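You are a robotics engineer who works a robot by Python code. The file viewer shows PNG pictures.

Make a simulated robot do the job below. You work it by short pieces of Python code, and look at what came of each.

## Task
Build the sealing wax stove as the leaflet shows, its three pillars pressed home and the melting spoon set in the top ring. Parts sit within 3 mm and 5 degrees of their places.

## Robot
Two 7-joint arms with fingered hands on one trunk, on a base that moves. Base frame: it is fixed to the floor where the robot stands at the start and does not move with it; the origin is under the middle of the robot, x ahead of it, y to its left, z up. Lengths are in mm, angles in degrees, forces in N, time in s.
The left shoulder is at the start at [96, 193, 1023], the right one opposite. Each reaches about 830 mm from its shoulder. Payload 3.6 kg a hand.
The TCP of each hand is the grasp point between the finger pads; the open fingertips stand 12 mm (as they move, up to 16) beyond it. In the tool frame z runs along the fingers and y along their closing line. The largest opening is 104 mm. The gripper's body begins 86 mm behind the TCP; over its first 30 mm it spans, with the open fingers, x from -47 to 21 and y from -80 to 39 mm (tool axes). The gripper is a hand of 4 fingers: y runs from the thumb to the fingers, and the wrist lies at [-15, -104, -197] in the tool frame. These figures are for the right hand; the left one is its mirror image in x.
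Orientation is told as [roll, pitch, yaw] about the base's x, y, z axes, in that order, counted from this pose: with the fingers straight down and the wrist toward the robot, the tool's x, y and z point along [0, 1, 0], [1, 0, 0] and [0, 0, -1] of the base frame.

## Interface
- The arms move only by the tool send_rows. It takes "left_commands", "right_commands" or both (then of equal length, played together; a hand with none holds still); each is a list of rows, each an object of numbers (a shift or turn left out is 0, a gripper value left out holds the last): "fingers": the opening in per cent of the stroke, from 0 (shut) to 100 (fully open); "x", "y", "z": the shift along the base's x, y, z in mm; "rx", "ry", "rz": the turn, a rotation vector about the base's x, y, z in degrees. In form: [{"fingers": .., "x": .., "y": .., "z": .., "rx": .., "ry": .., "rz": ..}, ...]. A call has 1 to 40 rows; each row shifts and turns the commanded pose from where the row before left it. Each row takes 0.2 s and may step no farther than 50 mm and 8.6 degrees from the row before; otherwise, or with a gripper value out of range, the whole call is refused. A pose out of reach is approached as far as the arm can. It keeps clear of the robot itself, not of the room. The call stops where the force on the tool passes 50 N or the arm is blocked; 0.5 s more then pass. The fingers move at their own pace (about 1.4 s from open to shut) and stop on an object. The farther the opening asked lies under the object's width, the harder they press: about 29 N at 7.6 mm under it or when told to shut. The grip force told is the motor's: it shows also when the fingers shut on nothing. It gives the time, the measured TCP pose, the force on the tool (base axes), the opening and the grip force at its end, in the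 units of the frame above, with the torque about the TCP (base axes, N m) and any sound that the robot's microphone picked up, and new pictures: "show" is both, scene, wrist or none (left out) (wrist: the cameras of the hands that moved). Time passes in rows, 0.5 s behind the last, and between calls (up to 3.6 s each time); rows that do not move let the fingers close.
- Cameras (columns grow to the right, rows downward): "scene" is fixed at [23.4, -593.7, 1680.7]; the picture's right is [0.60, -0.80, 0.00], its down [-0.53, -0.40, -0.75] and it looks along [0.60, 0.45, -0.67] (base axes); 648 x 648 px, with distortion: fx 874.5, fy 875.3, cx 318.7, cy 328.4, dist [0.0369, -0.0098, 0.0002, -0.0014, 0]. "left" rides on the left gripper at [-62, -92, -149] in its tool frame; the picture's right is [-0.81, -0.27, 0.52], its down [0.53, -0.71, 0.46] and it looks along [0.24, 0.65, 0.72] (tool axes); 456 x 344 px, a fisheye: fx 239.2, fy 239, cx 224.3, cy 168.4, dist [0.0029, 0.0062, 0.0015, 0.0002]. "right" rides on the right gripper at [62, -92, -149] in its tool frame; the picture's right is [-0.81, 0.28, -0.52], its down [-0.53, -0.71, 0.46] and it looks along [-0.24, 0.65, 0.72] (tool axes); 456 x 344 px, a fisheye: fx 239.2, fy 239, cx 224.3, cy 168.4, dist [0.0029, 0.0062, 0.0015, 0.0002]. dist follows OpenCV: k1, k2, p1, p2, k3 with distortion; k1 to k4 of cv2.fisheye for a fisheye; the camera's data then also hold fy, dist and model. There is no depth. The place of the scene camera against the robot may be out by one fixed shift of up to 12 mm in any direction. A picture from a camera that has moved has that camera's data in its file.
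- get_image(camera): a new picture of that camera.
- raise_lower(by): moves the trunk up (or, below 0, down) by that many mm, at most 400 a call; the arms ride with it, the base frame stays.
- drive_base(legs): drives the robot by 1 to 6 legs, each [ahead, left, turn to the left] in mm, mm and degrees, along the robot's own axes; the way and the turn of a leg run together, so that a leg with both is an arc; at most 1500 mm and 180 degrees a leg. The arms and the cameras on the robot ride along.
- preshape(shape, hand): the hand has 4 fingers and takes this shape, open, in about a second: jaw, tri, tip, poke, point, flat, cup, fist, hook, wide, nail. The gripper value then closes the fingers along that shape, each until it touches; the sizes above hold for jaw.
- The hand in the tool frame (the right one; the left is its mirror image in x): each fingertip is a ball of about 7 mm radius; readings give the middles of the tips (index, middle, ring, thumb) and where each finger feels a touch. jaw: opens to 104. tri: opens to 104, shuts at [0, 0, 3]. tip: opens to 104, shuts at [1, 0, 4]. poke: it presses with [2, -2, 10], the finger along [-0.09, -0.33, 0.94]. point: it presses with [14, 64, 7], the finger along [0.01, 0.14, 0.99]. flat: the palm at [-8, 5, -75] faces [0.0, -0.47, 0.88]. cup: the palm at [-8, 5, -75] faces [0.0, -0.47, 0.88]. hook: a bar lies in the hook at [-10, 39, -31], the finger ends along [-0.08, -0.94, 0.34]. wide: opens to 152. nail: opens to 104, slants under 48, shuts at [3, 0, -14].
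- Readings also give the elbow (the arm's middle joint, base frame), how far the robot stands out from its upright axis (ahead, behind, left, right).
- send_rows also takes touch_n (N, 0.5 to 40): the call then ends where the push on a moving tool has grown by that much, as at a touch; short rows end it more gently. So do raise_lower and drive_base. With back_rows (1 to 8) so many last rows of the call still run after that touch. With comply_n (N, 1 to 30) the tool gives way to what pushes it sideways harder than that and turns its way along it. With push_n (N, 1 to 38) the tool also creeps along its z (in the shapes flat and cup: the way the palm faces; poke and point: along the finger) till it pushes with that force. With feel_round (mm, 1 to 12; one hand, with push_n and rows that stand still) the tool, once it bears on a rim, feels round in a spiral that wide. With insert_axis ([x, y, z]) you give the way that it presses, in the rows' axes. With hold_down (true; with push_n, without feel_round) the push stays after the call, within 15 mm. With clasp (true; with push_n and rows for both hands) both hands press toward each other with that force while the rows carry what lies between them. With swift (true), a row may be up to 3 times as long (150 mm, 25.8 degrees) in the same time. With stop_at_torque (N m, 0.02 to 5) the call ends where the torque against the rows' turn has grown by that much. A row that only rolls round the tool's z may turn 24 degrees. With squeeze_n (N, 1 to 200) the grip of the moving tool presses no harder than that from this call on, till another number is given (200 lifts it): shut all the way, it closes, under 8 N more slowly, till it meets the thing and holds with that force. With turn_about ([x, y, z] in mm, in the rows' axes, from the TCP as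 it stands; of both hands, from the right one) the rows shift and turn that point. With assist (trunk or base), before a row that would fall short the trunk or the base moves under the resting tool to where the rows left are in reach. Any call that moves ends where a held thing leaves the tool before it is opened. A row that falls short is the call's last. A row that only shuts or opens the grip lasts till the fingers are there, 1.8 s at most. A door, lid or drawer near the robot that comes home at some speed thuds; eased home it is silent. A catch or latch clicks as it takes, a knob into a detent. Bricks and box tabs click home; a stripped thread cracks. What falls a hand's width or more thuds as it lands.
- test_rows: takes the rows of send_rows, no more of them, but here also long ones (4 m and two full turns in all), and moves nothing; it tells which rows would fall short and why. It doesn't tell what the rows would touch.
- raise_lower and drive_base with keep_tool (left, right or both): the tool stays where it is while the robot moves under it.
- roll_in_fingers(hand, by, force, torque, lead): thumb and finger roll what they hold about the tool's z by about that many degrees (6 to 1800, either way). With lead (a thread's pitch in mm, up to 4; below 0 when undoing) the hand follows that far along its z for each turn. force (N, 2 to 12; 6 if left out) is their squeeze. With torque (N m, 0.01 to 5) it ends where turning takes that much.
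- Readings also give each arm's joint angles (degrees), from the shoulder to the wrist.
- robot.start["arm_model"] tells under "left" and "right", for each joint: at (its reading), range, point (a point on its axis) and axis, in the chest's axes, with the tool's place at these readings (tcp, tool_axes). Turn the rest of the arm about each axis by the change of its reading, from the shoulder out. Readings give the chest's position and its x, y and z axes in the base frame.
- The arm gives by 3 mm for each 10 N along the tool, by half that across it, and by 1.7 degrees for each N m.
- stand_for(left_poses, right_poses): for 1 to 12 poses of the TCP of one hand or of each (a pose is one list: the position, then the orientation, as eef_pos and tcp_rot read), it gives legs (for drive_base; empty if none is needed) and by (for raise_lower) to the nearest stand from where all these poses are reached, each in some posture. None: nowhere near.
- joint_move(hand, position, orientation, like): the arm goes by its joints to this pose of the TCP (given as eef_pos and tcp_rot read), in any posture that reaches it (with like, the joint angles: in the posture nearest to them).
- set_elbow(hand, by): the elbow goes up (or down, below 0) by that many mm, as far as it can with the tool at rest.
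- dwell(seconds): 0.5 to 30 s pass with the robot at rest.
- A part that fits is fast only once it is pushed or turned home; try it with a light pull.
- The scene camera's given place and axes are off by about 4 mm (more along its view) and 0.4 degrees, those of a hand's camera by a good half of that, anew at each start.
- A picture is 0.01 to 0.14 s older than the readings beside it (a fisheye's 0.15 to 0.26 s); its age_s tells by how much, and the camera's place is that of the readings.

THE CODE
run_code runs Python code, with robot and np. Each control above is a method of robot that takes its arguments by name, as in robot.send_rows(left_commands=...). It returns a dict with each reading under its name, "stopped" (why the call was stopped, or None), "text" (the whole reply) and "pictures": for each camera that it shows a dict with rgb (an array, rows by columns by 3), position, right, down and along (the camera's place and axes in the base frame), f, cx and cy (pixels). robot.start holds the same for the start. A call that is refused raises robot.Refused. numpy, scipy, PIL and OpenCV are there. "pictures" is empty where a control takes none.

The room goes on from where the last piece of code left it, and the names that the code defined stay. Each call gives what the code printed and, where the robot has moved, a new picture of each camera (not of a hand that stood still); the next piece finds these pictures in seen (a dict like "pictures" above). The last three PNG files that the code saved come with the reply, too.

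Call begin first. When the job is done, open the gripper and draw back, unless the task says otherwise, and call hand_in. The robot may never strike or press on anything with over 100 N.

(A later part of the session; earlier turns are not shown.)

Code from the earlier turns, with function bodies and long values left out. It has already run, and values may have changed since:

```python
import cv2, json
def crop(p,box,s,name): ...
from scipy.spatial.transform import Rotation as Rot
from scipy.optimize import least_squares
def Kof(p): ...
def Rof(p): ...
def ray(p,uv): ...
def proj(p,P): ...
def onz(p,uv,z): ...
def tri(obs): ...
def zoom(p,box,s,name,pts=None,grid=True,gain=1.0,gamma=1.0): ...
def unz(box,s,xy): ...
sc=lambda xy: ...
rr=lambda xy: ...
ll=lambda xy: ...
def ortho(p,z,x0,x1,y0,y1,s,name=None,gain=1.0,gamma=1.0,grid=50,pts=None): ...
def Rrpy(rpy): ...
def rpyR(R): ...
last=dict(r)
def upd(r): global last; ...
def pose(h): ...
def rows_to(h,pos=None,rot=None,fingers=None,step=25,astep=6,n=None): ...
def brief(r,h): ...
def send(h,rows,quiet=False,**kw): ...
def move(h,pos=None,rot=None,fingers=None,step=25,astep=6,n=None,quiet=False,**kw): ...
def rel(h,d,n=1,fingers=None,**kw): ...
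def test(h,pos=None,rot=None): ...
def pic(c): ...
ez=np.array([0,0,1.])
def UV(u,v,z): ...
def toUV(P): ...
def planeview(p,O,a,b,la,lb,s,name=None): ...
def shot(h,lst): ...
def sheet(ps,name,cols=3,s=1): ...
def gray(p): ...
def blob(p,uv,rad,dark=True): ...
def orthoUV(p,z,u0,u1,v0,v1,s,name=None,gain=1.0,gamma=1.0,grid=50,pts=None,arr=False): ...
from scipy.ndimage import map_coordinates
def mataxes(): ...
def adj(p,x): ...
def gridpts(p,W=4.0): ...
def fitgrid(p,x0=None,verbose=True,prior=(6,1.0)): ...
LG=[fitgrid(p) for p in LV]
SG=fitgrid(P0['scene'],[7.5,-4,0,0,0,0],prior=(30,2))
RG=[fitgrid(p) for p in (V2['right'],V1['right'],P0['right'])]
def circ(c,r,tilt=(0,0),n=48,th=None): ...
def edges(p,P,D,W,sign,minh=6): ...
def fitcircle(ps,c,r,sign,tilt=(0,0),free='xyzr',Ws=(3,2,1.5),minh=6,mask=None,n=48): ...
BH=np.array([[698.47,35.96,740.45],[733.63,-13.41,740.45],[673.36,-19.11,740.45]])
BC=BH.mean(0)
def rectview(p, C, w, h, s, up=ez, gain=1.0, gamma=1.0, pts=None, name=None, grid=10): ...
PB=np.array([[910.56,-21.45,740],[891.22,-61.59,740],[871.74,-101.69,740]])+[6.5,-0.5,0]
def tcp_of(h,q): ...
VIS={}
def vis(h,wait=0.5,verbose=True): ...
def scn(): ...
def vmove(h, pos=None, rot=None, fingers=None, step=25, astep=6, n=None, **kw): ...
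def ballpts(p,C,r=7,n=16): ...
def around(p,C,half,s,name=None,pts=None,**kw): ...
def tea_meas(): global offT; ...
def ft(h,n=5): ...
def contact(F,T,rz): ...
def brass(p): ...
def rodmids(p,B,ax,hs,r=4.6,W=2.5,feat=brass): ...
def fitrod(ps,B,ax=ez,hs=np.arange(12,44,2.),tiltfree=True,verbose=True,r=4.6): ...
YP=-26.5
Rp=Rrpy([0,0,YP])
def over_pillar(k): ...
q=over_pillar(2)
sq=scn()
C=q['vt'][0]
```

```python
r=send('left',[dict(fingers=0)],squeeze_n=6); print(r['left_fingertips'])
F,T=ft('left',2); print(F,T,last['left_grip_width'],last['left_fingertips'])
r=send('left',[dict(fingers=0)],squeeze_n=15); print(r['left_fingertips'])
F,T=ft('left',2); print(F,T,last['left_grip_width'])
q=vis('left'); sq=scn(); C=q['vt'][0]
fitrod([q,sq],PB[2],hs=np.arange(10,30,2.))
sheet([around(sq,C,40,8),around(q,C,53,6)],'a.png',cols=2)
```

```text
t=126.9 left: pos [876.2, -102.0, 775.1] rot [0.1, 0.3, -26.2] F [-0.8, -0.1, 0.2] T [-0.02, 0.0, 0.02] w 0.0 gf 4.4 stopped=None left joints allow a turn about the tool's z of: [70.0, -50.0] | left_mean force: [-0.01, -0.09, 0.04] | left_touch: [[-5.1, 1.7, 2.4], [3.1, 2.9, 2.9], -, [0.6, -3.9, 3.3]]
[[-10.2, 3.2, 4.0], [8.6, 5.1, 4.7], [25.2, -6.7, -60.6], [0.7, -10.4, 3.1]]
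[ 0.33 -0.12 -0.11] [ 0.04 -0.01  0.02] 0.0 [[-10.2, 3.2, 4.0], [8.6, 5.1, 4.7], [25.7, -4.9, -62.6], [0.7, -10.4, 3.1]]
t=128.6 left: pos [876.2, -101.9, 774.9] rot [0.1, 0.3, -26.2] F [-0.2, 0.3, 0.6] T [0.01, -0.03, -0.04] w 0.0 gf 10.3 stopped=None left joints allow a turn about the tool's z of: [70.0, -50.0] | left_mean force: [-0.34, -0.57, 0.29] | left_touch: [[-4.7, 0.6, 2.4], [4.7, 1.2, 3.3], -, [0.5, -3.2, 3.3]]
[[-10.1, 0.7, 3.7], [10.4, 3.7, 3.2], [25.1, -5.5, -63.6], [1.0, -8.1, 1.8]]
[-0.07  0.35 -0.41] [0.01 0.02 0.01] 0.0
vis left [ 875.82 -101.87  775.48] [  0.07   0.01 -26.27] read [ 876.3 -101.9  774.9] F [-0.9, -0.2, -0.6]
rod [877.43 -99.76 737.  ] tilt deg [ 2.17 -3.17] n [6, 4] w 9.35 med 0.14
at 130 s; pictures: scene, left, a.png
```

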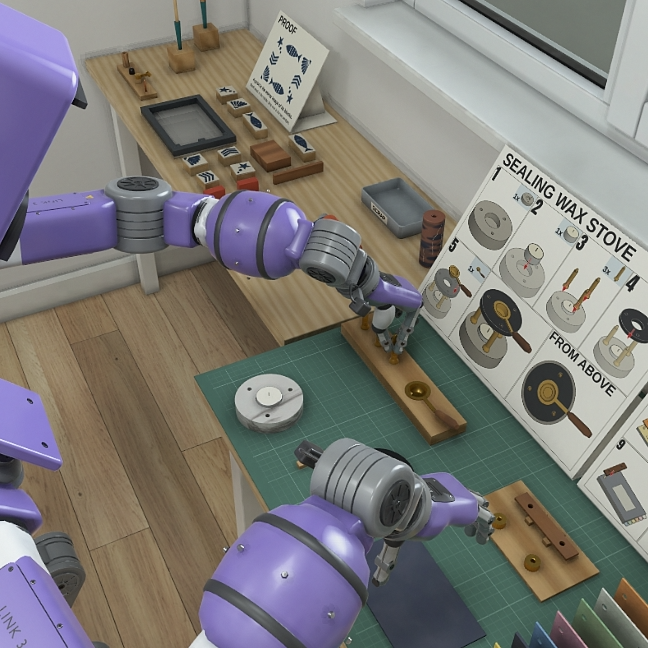

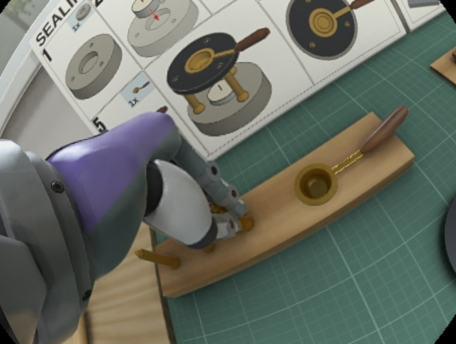

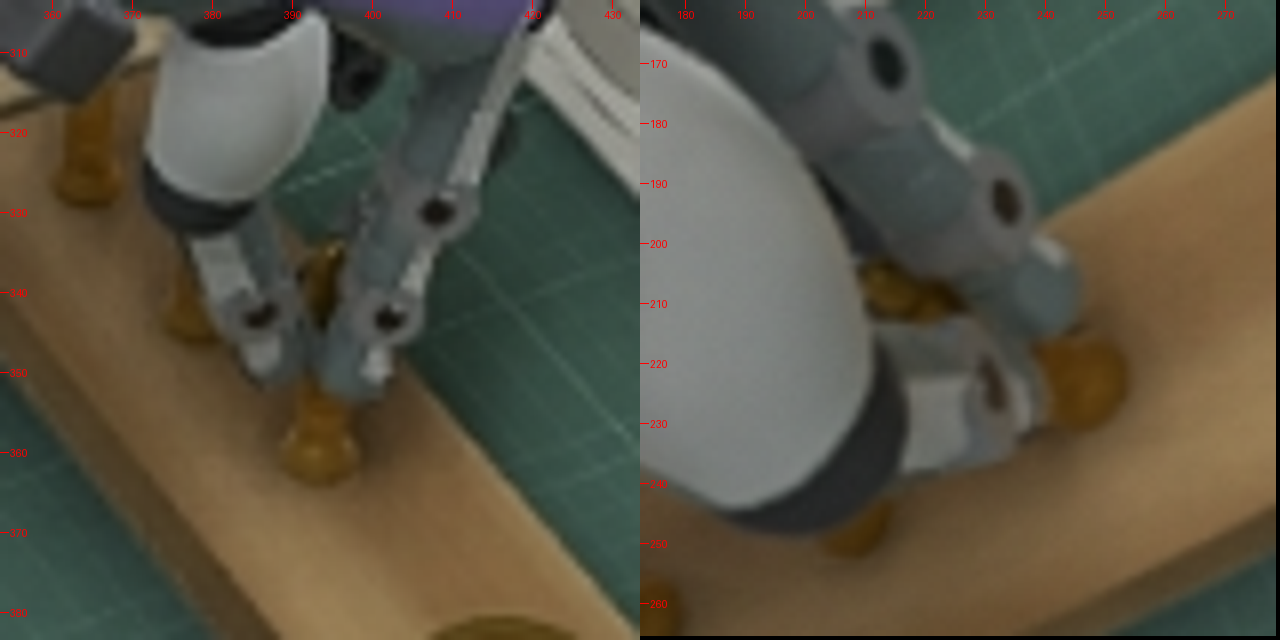

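```python
send('left',[dict(fingers=28)])
rel('left',[0,0,50],n=4)
r=upd(robot.preshape(shape='tip',hand='left')); print(r['left_fingertips'],r['left_grip_width'])
for f in (28,9,28):
    r=send('left',[dict(fingers=f)],quiet=True); print(f,r['left_fingertips'],r['left_grip_width'])
    if f==9:
        q=vis('left'); sq=scn(); C=q['vt'][0]
        sheet([around(sq,C,40,8),around(q,C,53,6)],'a.png',cols=2)
fitrod([vis('left'),scn()],PB[2])
```

```text
t=131.2 left: pos [876.3, -102.0, 775.1] rot [0.1, 0.3, -26.2] F [0.0, 0.7, 0.9] T [-0.04, 0.0, 0.01] w 32.0 gf 0.1 stopped=None left joints allow a turn about the tool's z of: [70.0, -50.0] | left_mean force: [-0.11, 0.25, 0.13]
t=132.4 left: pos [876.6, -102.1, 825.5] rot [0.1, 0.2, -26.2] F [-0.8, -0.1, -0.6] T [0.02, -0.01, 0.04] w 32.1 gf 0.0 stopped=None left joints allow a turn about the tool's z of: [70.0, -60.0]
[[0.2, 57.2, 2.7], [8.6, -2.6, -46.6], [24.9, -7.0, -55.1], [0.1, -58.3, 1.7]] 102.1
28 [[0.6, 21.6, 3.8], [9.5, -4.0, -47.3], [25.4, -7.0, -56.4], [0.8, -22.0, 3.4]] 27.8
9 [[-1.6, 6.6, 2.8], [8.5, -3.7, -49.2], [25.1, -6.3, -56.8], [-1.1, -8.5, 1.2]] 10.4
vis left [ 875.92 -101.4   825.72] [  0.04   0.08 -26.27] read [ 876.7 -101.9  825. ] F [0.2, -0.5, 0.5]
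28 [[-0.6, 21.5, 4.4], [9.4, -4.1, -47.2], [25.3, -6.7, -54.3], [-0.5, -22.3, 2.7]] 28.8
vis left [ 875.91 -101.4   825.73] [  0.04   0.08 -26.27] read [ 876.7 -101.9  825. ] F [0.5, -0.2, 0.4]
rod [ 871.19 -105.79  737.  ] tilt deg [8.23 4.45] n [10, 13] w 8.5 med 0.15
at 139 s; pictures: scene, left, a.png
```

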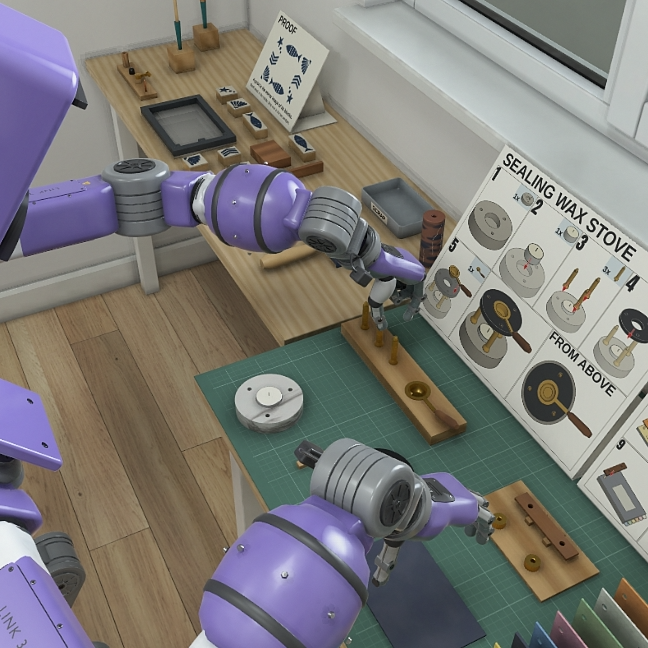

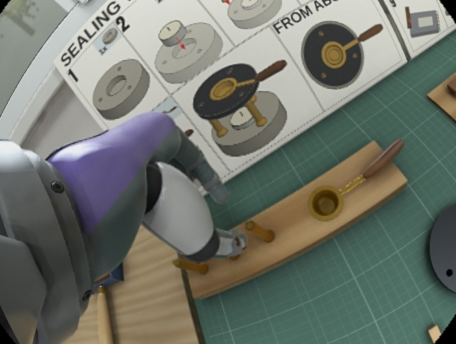

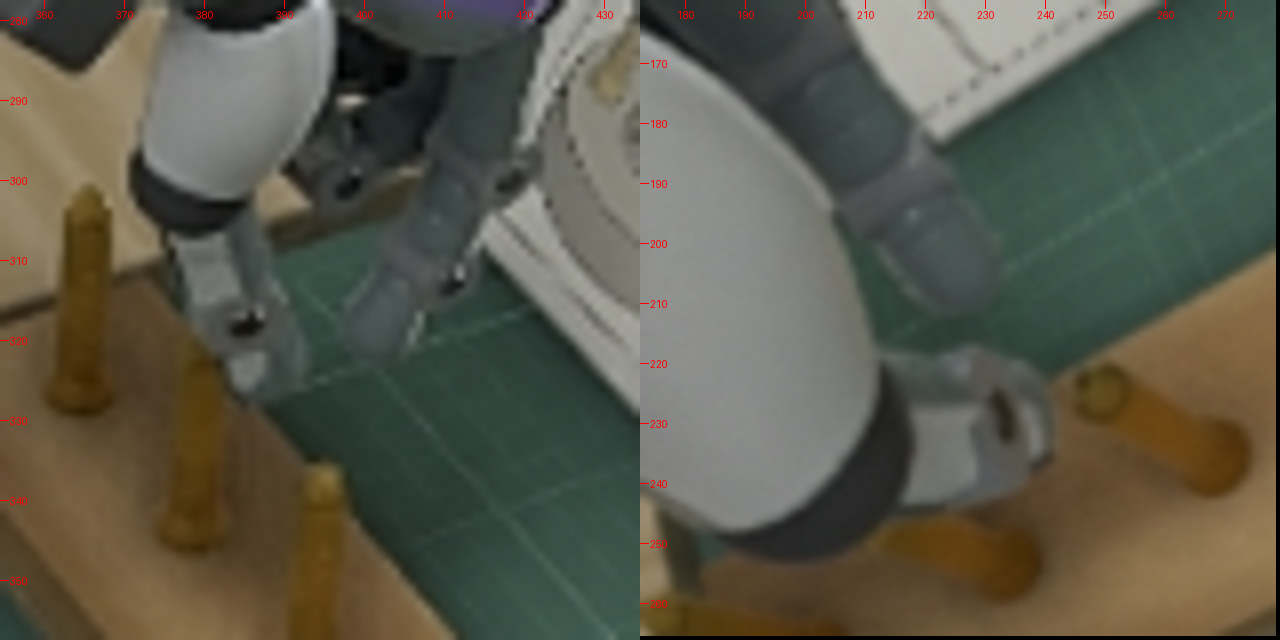

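```python
def over_pillar(k,off=(0,0,0),z=776):
    g=np.r_[PB[k][:2],0]-Rp@np.array(off)
    p=VIS['left']['vt'][0]
    if p[2]<820: vmove('left',np.r_[p[:2],830],None,quiet=True); vis('left',verbose=False)
    if np.linalg.norm(p[:2]-g[:2])>5: vmove('left',g+[0,0,825],Rp,fingers=28,step=20,quiet=True); vis('left')
    vmove('left',g+[0,0,800],Rp,step=8,touch_n=3,quiet=True); vis('left')
    vmove('left',g+[0,0,z],Rp,step=6,touch_n=3); q=vis('left')
    for i in range(4):
        if np.linalg.norm(q['vt'][0][:2]-g[:2])<0.6: break
        vmove('left',g+[0,0,z],None,quiet=True); q=vis('left')
    print('target',g)
    return q
q=over_pillar(2)
r=send('left',[dict(fingers=0)],squeeze_n=6); print(r['left_fingertips'])
F,T=ft('left',2); print(F,T,last['left_grip_width'],last['left_fingertips'])
r=send('left',[dict(fingers=0)],squeeze_n=18); print(r['left_fingertips'])
F,T=ft('left',2); print(F,T,last['left_grip_width'])
q=vis('left'); sq=scn(); C=q['vt'][0]; GR0=q
sheet([around(sq,C,40,8),around(q,C,53,6)],'a.png',cols=2)
```

```text
vis left [ 876.15 -103.26  799.75] [  0.04   0.01 -26.74] read [ 875.9 -102.3  800.3] F [0.5, 0.7, 0.3]
t=141.9 left: pos [877.0, -103.5, 775.8] rot [0.1, 0.3, -26.8] F [0.3, 0.2, -0.6] T [-0.04, 0.0, -0.01] w 29.2 gf 0.0 stopped=None left joints allow a turn about the tool's z of: [70.0, -50.0]
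vis left [ 876.88 -102.78  776.08] [  0.03   0.   -26.76] read [ 877.  -103.4  775.9] F [-1.2, 0.8, 0.8]
target [ 877.07 -102.66    0.  ]
t=143.9 left: pos [877.1, -103.4, 775.9] rot [0.0, 0.3, -26.8] F [0.1, 0.5, 0.6] T [0.0, 0.01, -0.02] w 5.7 gf 3.8 stopped=None left joints allow a turn about the tool's z of: [70.0, -50.0] | left_mean force: [0.09, 0.09, 0.22] | left_touch: [[-2.8, 4.1, 4.1], -, -, [-2.4, -3.8, 2.5]]
[[-1.6, 9.9, 4.2], [9.1, -4.5, -50.1], [24.6, -7.2, -58.9], [-0.5, -10.5, 3.7]]
[0.07 0.06 0.47] [ 0.01 -0.03  0.01] 3.7 [[-1.6, 9.9, 4.2], [8.1, -2.4, -56.0], [25.5, -5.1, -64.5], [-0.5, -10.5, 3.7]]
t=145.7 left: pos [877.2, -103.4, 775.7] rot [0.0, 0.3, -26.8] F [0.4, -0.6, -0.1] T [0.0, -0.01, 0.02] w 4.8 gf 18.0 stopped=None left joints allow a turn about the tool's z of: [70.0, -50.0] | left_mean force: [0.49, -0.26, 0.15] | left_touch: [[-3.0, 5.1, 3.4], -, -, [-2.0, -4.7, 2.6]]
[[-2.9, 8.5, 3.4], [7.9, -3.5, -59.1], [25.1, -4.5, -65.5], [1.4, -7.5, 1.9]]
[ 0.1  -0.08  0.07] [ 0.01 -0.01  0.01] 4.7
vis left [ 876.98 -102.66  776.04] [  0.04  -0.   -26.74] read [ 877.1 -103.4  775.8] F [-0.4, -0.1, -0.5]
at 147 s; pictures: scene, left, a.png
```

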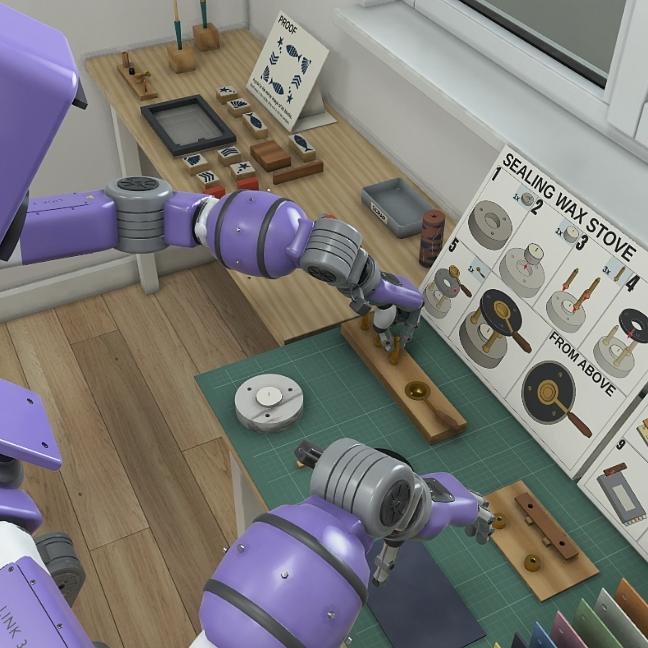

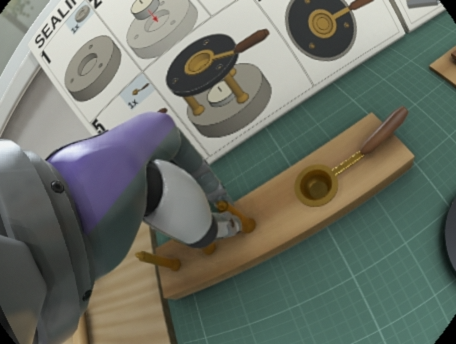

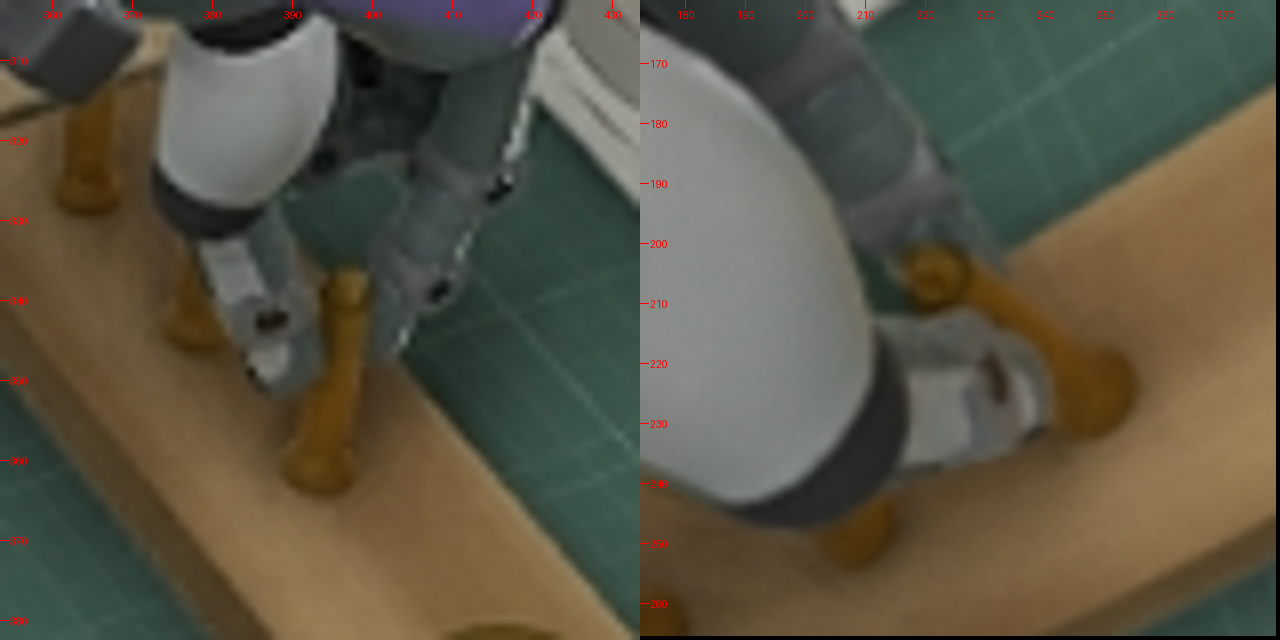

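```python
send('left',[dict(z=2.5) for _ in range(8)],touch_n=6)
q=vis('left'); sq=scn(); C=q['vt'][0]-[0,0,15]
sheet([around(sq,C,40,8),around(q,C,53,6)],'a.png',cols=2)
```

```text
t=149.2 left: pos [877.6, -104.4, 797.4] rot [0.0, 0.3, -26.8] F [0.5, 0.3, -0.5] T [0.0, -0.01, 0.0] w 4.7 gf 18.3 stopped=None left joints allow a turn about the tool's z of: [70.0, -60.0] | left_touch: [[-2.5, 5.3, 3.1], -, -, [-1.8, -3.8, 3.0]]
vis left [ 877.59 -103.26  797.25] [  0.03  -0.02 -26.73] read [ 877.4 -104.5  797.4] F [0.6, 0.6, -0.4]
at 150 s; pictures: scene, left, a.png
```

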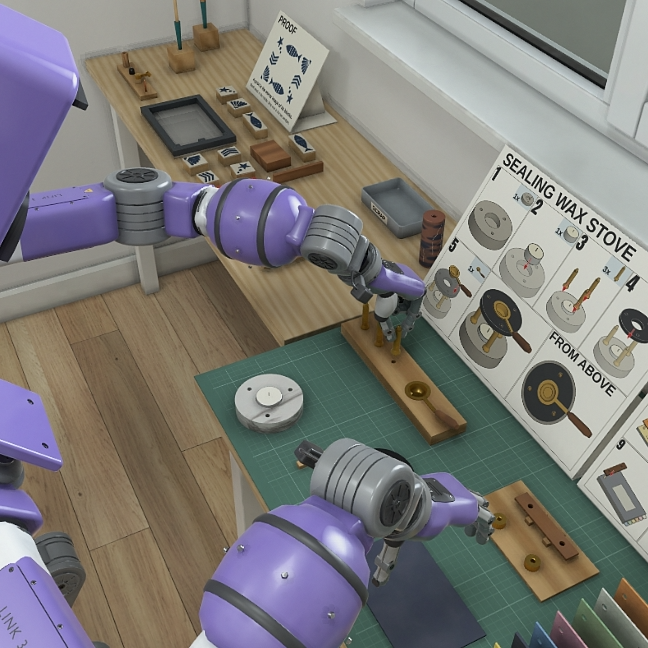

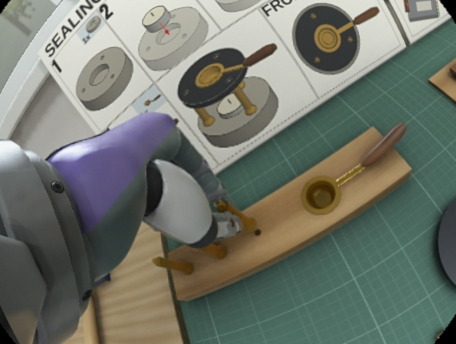

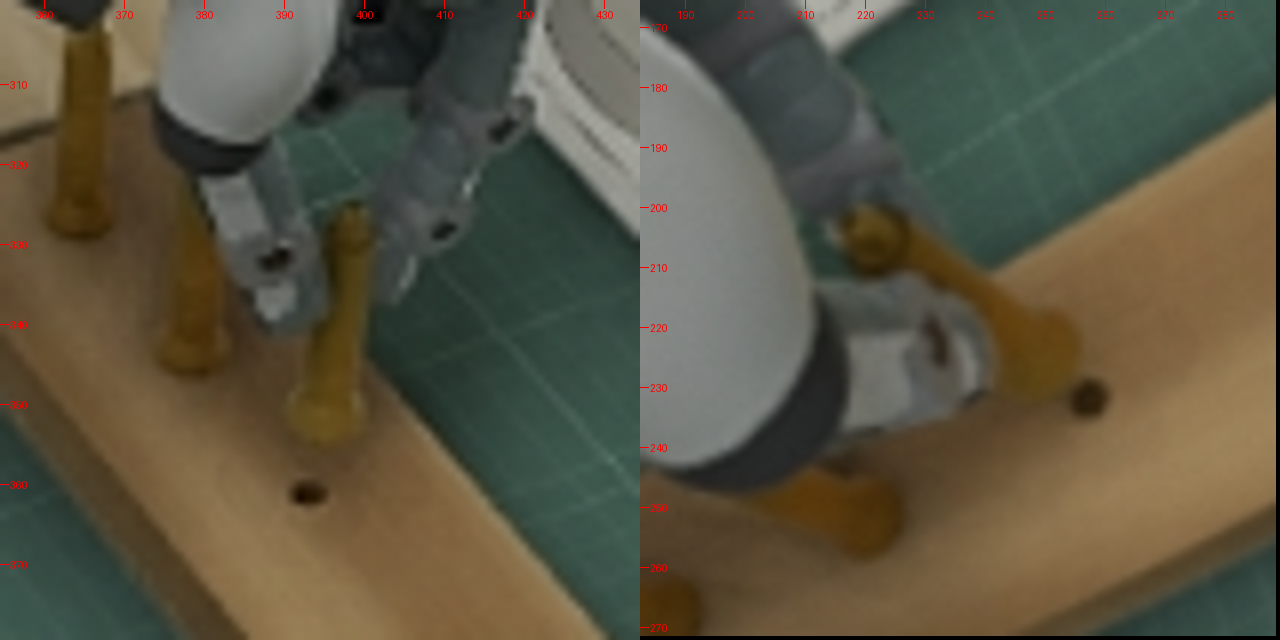

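```python
rel('left',[0,0,20],n=2,quiet=True); vis('left',verbose=False)
YI=-72
vmove('left',[790,-50,820],[0,0,-45],step=15,quiet=True); vis('left',verbose=False)
vmove('left',np.r_[BH[1][:2],805],[0,0,YI],step=15); q=vis('left'); sq=scn(); C=q['vt'][0]-[0,0,20]
sheet([around(sq,C,32,10),around(q,C,40,8)],'a.png',cols=2)
```

```text
t=155.0 left: pos [733.2, -14.4, 805.1] rot [0.1, 0.3, -72.2] F [-1.0, 0.8, 0.6] T [-0.02, -0.04, 0.02] w 4.9 gf 18.0 stopped=None left joints allow a turn about the tool's z of: [180.0, -150.0] | left_touch: [[-2.3, 5.5, 3.7], -, -, [-2.1, -3.9, 3.4]]
vis left [732.82 -12.34 805.44] [  0.02   0.15 -72.05] read [733.  -14.2 805. ] F [0.2, 0.9, -0.5]
at 155 s; pictures: scene, left, a.png
```

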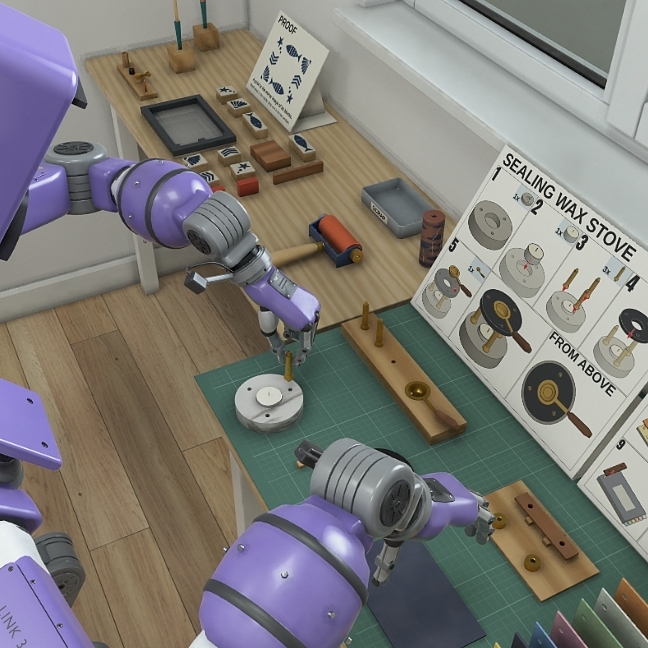

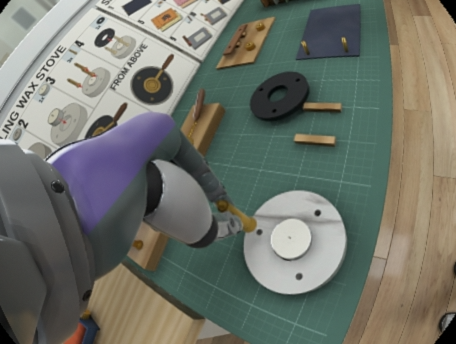

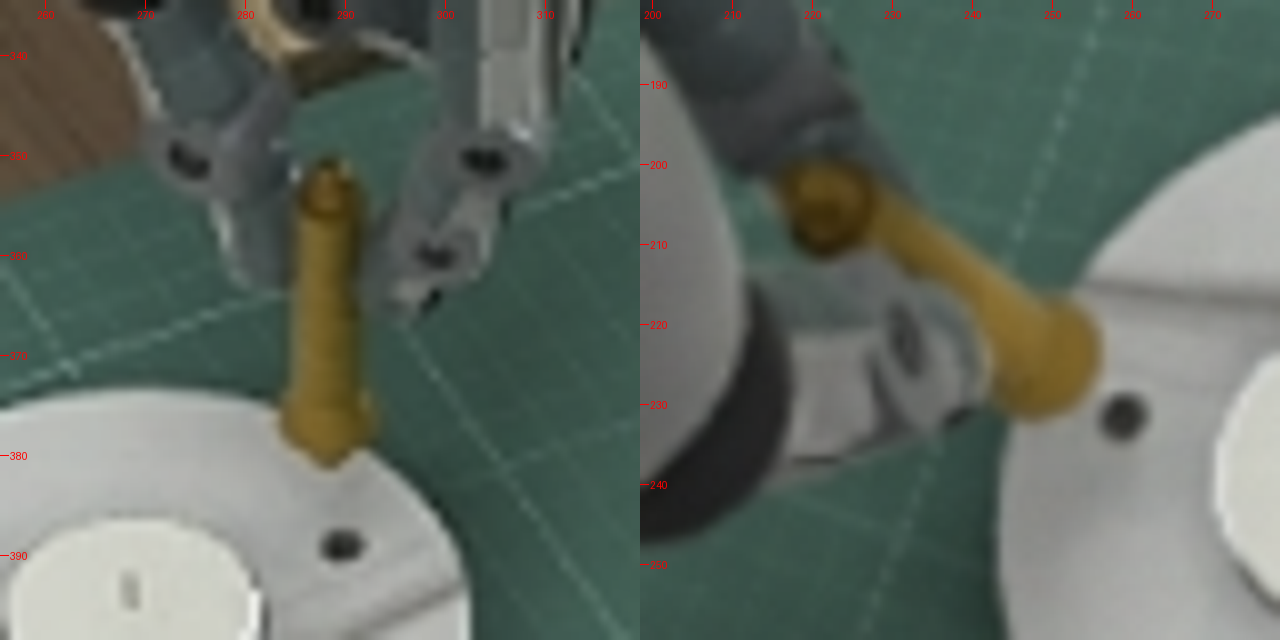

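```python
from scipy.ndimage import gaussian_filter, distance_transform_edt
PROF=np.array([(-7,2.0),(-6,2.8),(-0.01,2.8),(0,7),(2,7),(6,4.5),(46,4.5),(46.01,2.8),(51.5,2.8),(53,1.8)])
def rev_pts(prof,nth=48):
    hs=[];rs=[]
    for (h0,r0),(h1,r1) in zip(prof[:-1],prof[1:]):
        n=max(1,int(np.hypot(h1-h0,r1-r0)/0.7))
        for t in np.arange(n)/n: hs.append(h0+(h1-h0)*t); rs.append(r0+(r1-r0)*t)
    hs.append(prof[-1][0]);rs.append(prof[-1][1])
    th=np.arange(nth)*2*np.pi/nth; hs=np.array(hs);rs=np.array(rs)
    return np.stack([rs[:,None]*np.cos(th),rs[:,None]*np.sin(th),hs[:,None]+0*th],2)
def place(L,x): return Rot.from_rotvec([x[3],x[4],0],degrees=True).apply(L.reshape(-1,3))+x[:3]
def silhouette(p,L,x,K=10):
    uv=proj(p,place(L,x)); o=uv.min(0)-3; sz=((uv.max(0)+3-o)*K).astype(int)
    m=np.zeros((sz[1],sz[0]),np.uint8); U=((uv-o)*K).reshape(L.shape[0],L.shape[1],2)
    for i in range(len(U)-1): cv2.fillConvexPoly(m,cv2.convexHull(np.round(np.r_[U[i],U[i+1]]*16).astype(np.int32)),1,shift=4)
    dt=distance_transform_edt(m); U=U.reshape(-1,2)
    k=np.where(map_coordinates(dt,U.T[::-1],order=1)<1.6)[0]
    keep=[]
    for i in k:
        if all(np.hypot(*(U[i]-U[j]))>0.8*K for j in keep): keep.append(i)
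    k=np.array(keep); s=gaussian_filter(m.astype(float),K*0.5); gy,gx=np.gradient(s)
    n=-np.stack([map_coordinates(gx,U[k].T[::-1],order=1),map_coordinates(gy,U[k].T[::-1],order=1)],1); n/=np.linalg.norm(n,axis=1)[:,None]
    return L.reshape(-1,3)[k],uv[k],n
def yel(c): return (c[...,0]+0.3*c[...,1]-1.3*c[...,2])/(c.mean(-1)+10)
def sil_edges(p,uv,n,W):
    ns=np.arange(-W-1.5,W+1.51,0.1); Q=uv[:,None]+ns[None,:,None]*n[:,None]
    c=np.stack([map_coordinates(p['rgb'][...,i].astype(float),Q.reshape(-1,2).T[::-1],order=1).reshape(Q.shape[:2]) for i in range(3)],2)
    yv=c[...,0]+0.3*c[...,1]-1.3*c[...,2]; g=-np.gradient(gaussian_filter(yv,(0,4)),axis=1)
    g[:,np.abs(ns)>W]=-9; i=g.argmax(1); a=np.arange(len(uv))
    ci=c[a,np.clip(i-14,0,None)]; co=c[a,np.clip(i+14,None,len(ns)-1)]
    ok=(yel(ci)>0.6)&(yel(co)<0.45)&(np.abs(ns[i])<W-0.05)
    return ok,uv+ns[i][:,None]*n
def fitpillar(ps,x,prof=None,Ws=(3,2,1.2,1.0),verbose=True,fixz=None,tiltprior=None):
    L=rev_pts(PROF if prof is None else prof); x=np.array(x,float)
    for W in Ws:
        O=[]
        for p in ps:
            l,uv,n=silhouette(p,L,x); ok,e=sil_edges(p,uv,n,W); O.append((p,l[ok],e[ok],n[ok]))
        def res(y):
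            r=[((proj(p,place(l,y))-e)*n).sum(1)+y[5+k] for k,(p,l,e,n) in enumerate(O) if len(l)>1]
            r.append(y[5:]*0.5)
            if fixz is not None: r.append([(y[2]-fixz)*3])
            return np.concatenate(r)
        s=least_squares(res,np.r_[x,np.zeros(len(ps))],loss='cauchy',f_scale=0.3); x=s.x[:5]
    if verbose: print('pillar',x,'infl',s.x[5:],'n',[len(o[1]) for o in O],'med',np.round(np.median(np.abs(s.fun)),2))
    return x
def showpillar(ps,x,name='a.png'):
    L=rev_pts(PROF); C=place(np.array([[0,0,20.]]),x)[0]
    ims=[]
    for p in ps:
        hf=32 if p['model']!='fisheye' else 40
        ims.append(around(p,C,hf,640/2/hf,pts=silhouette(p,L,x)[1][::2]))
    sheet(ims,name,cols=len(ims))
tp,tR=q['vt']
x=fitpillar([q,sq],np.r_[tp+tR@[0,0,39],0,0]); showpillar([q,sq],x)
print('collar in tool',(x[:3]-tp)@tR)
```

```text
pillar [731.46 -13.22 768.11   2.38  -1.17] infl [ 0.02 -0.07] n [82, 64] med 0.15
collar in tool [-1.58  0.52 37.32]
at 155 s; pictures: a.png
```

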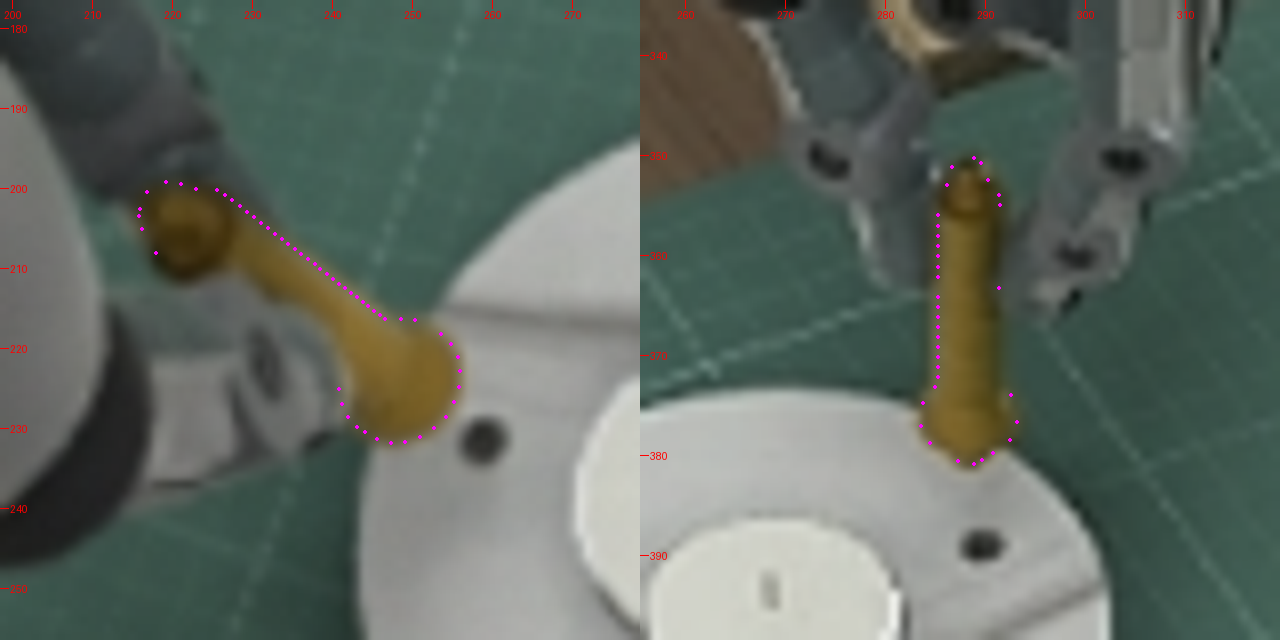

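```python
HOLD={}
def sethold(q,x):
    tp,tR=q['vt']; HOLD['c']=(x[:3]-tp)@tR; HOLD['a']=Rot.from_rotvec([x[3],x[4],0],degrees=True).apply(ez)@tR
def held_x(q):
    tp,tR=q['vt']; a=tR@HOLD['a']; return np.r_[tp+tR@HOLD['c'],np.degrees(-a[1]),np.degrees(a[0])]
def pmeas(show=True,extra=[]):
    q=vis('left'); sq=scn(); ps=[q,sq]+extra
    x=fitpillar(ps,held_x(q),Ws=(2,1.2,1.0)); sethold(q,x)
    tip=place(np.array([[0,0,-7.]]),x)[0]
    print('  hold',HOLD['c'],np.degrees(HOLD['a'][:2]),'tip-hole',tip-HOLE,'collar-hole',x[:3]-HOLE)
    if show: showpillar(ps,x)
    return x
def pgo(x,dz,level=True,**kw):
    tp,tR=VIS['left']['vt']
    Rn=Rot.from_rotvec([-x[3],-x[4],0],degrees=True).as_matrix()@tR if level else tR
    a=Rn@HOLD['a']
    return vmove('left',HOLE+[0,0,dz-7]+7*a-Rn@HOLD['c'],Rn,**kw)
sethold(q,x); HOLE=BH[1]
pgo(x,11,step=6,touch_n=3); x=pmeas()
```

```text
t=156.5 left: pos [736.0, -13.5, 787.7] rot [-2.0, -1.4, -72.1] F [0.0, 0.4, -0.2] T [0.01, 0.03, -0.03] w 4.9 gf 18.2 stopped=None left joints allow a turn about the tool's z of: [180.0, -150.0] | left_touch: [[-2.6, 5.5, 3.4], -, -, [-1.6, -3.9, 3.0]]
vis left [735.9  -11.94 787.57] [ -1.84  -1.44 -72.01] read [736.  -13.6 787.7] F [-0.3, 0.2, -0.2]
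pillar [733.55 -14.06 750.22   0.23  -0.11] infl [-0.08 -0.13] n [81, 70] med 0.14
  hold [-1.69  0.35 37.44] [-2.02  1.63] tip-hole [-0.07 -0.62  2.77] collar-hole [-0.08 -0.65  9.77]
at 157 s; pictures: scene, left, a.png
```

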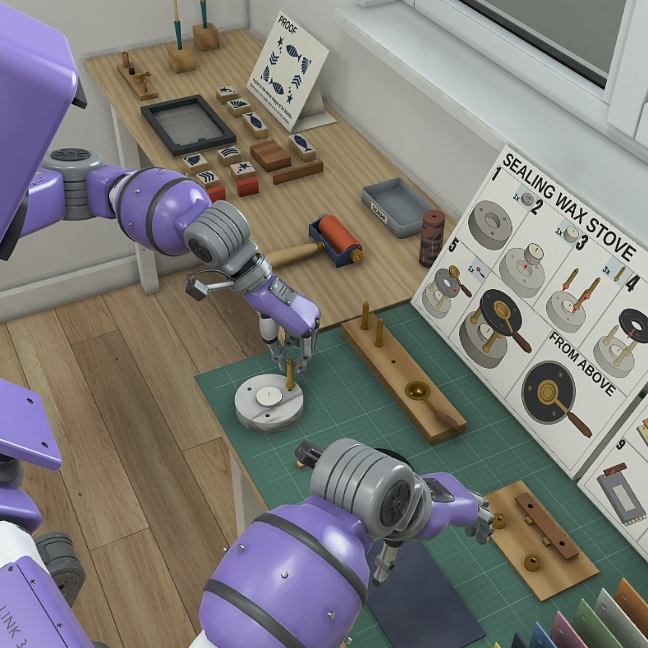

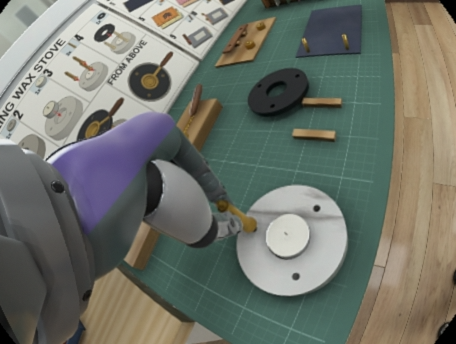

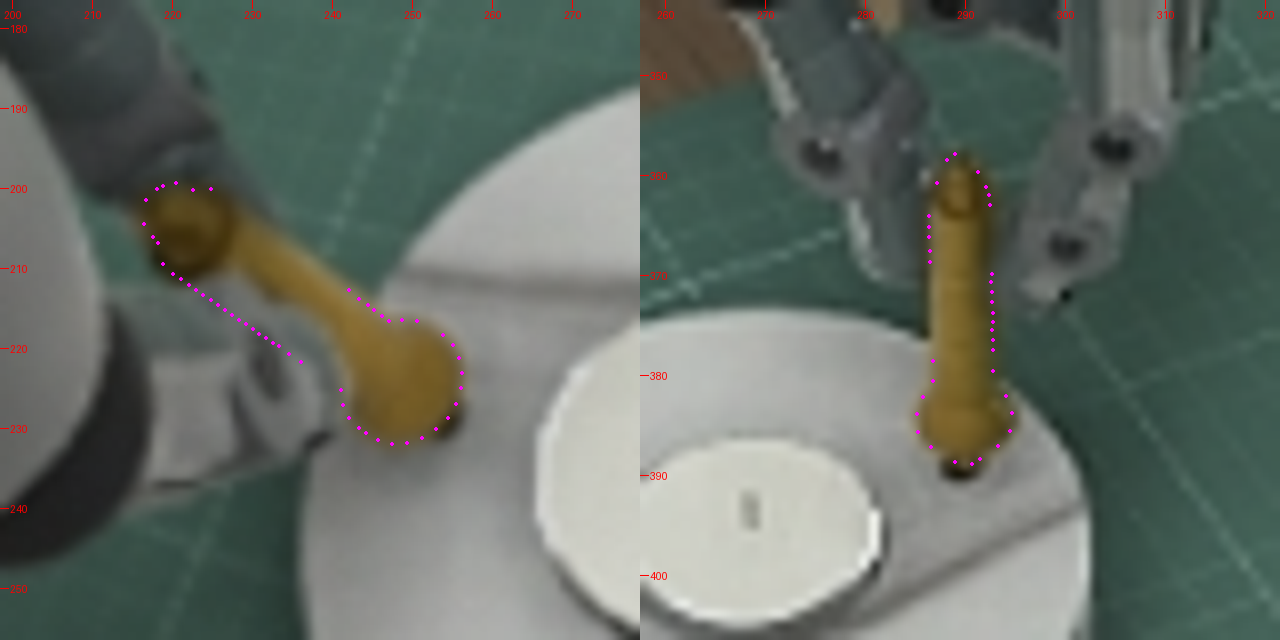

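```python
rel('left',[0.05,0.6,-1.0],touch_n=3); x=pmeas(False)
send('left',[dict(z=-0.8) for _ in range(13)],touch_n=3); x=pmeas()
```

```text
t=157.5 left: pos [736.6, -11.8, 787.0] rot [-2.0, -1.4, -72.0] F [0.1, 0.7, -0.2] T [0.0, 0.0, 0.01] w 4.9 gf 18.0 stopped=None left joints allow a turn about the tool's z of: [180.0, -150.0] | left_touch: [[-1.4, 5.0, 2.6], -, -, [-1.9, -2.8, 3.6]]
vis left [736.64 -11.38 787.5 ] [ -1.8   -1.43 -72.  ] read [736.6 -11.7 786.9] F [-0.6, 0.0, 0.0]
pillar [734.3  -13.53 750.19   0.16  -0.13] infl [-0.06 -0.12] n [85, 68] med 0.17
  hold [-1.71  0.4  37.41] [-1.97  1.54] tip-hole [ 0.69 -0.1   2.74] collar-hole [ 0.67 -0.12  9.74]
t=161.1 left: pos [735.6, -12.4, 777.2] rot [-1.9, -1.4, -72.1] F [-0.7, 1.1, 1.6] T [-0.01, 0.0, 0.0] w 4.9 gf 18.0 stopped=None left joints allow a turn about the tool's z of: [180.0, -150.0] | left_touch: [[-2.0, 5.0, 3.5], -, -, [-2.3, -4.1, 2.6]]
vis left [735.4  -11.37 777.43] [ -1.83  -1.49 -72.04] read [735.5 -12.3 777.1] F [-0.6, 0.2, 3.3]
pillar [733.2  -13.49 740.79   0.61  -0.1 ] infl [-0.07 -0.1 ] n [77, 66] med 0.12
  hold [-1.58  0.38 36.73] [-2.11  2.04] tip-hole [-0.42 -0.01 -6.66] collar-hole [-0.43 -0.08  0.34]
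at 162 s; pictures: scene, left, a.png
```

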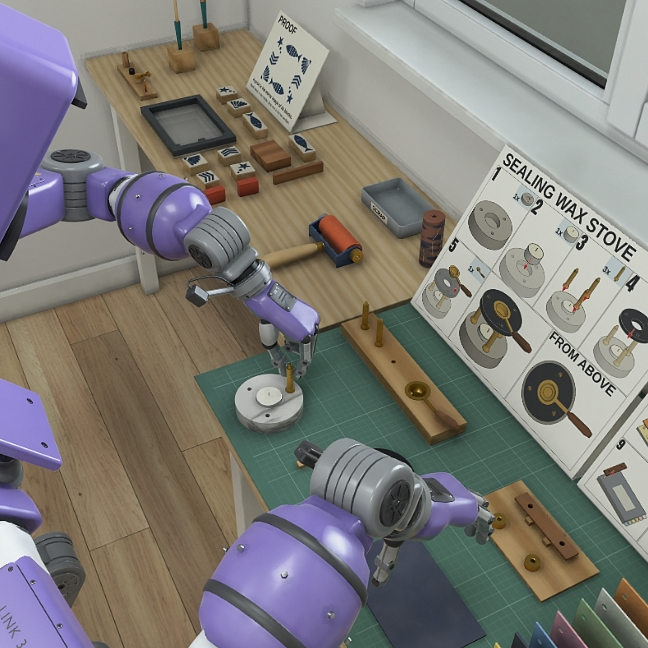

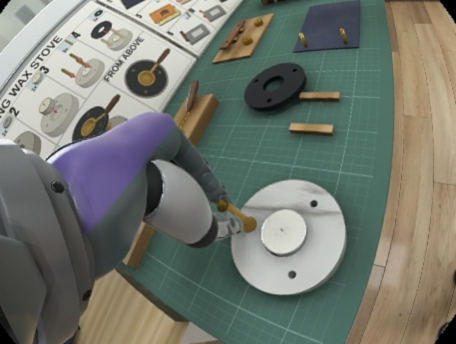

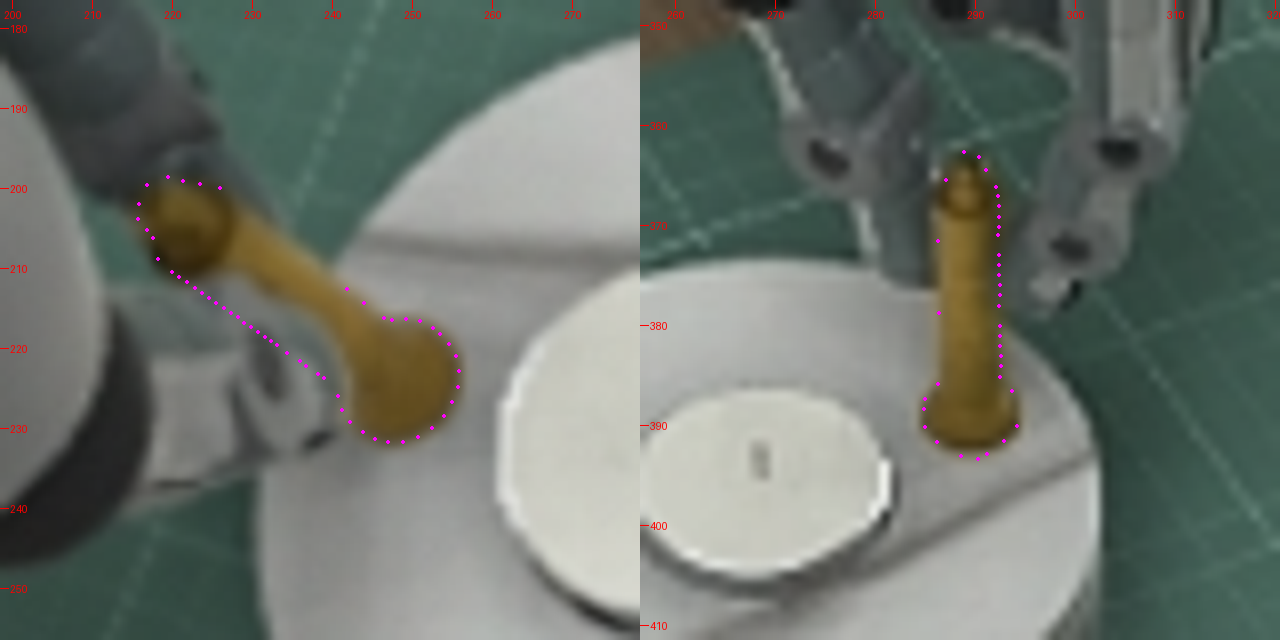

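```python
for i in range(6):
    r=rel('left',[0,0,-1.0],quiet=True)
    snd=[l for l in r['text'].split('\n') if 'sound' in l or 'touch' in l or 'hear' in l]
    q=vis('left',verbose=False); print(last['left_mean force'],q['vt'][0],last['left_grip_width'],snd)
    if last['left_mean force'][2]>16: break
x=pmeas()
```

```text
[-0.45, -0.25, 2.35] [735.97 -10.83 777.36] 4.9 ['left_touch: [[-2.0, 4.7, 3.0], -, -, [-2.7, -4.5, 3.5]]']
[0.08, 0.42, 5.27] [735.74 -10.94 777.16] 5.0 ['left_touch: [[-1.4, 4.6, 4.2], -, -, [-1.2, -4.4, 3.0]]', 'heard: snap']
[-0.21, 1.45, 6.34] [735.71 -10.97 777.02] 5.0 ['left_touch: [[-2.9, 5.3, 3.1], -, -, [-2.1, -4.0, 4.2]]']
[-0.04, 1.46, 8.06] [735.73 -11.01 776.81] 5.0 ['left_touch: [[-2.9, 5.7, 3.1], -, -, [-1.6, -3.7, 3.1]]']
[-0.12, 1.85, 10.1] [735.75 -11.07 776.6 ] 4.7 ['left_touch: [[-1.5, 5.4, 3.1], -, -, [-1.6, -4.6, 3.0]]']
[-0.01, 0.06, -0.58] [735.06 -11.43 770.42] 0.0 []
vis left [735.16 -11.51 770.72] [ -1.81  -1.65 -72.04] read [735.4 -12.2 769.8] F [0.6, 0.2, 0.0]
pillar [730.56  -8.67 746.76  -6.4  -10.76] infl [3.73 0.  ] n [29, 0] med 0.08
  hold [-2.74 -4.8  23.93] [-9.96 -7.72] tip-hole [-1.77  3.96 -0.52] collar-hole [-3.07  4.74  6.31]
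at 168 s; pictures: scene, left, a.png
```

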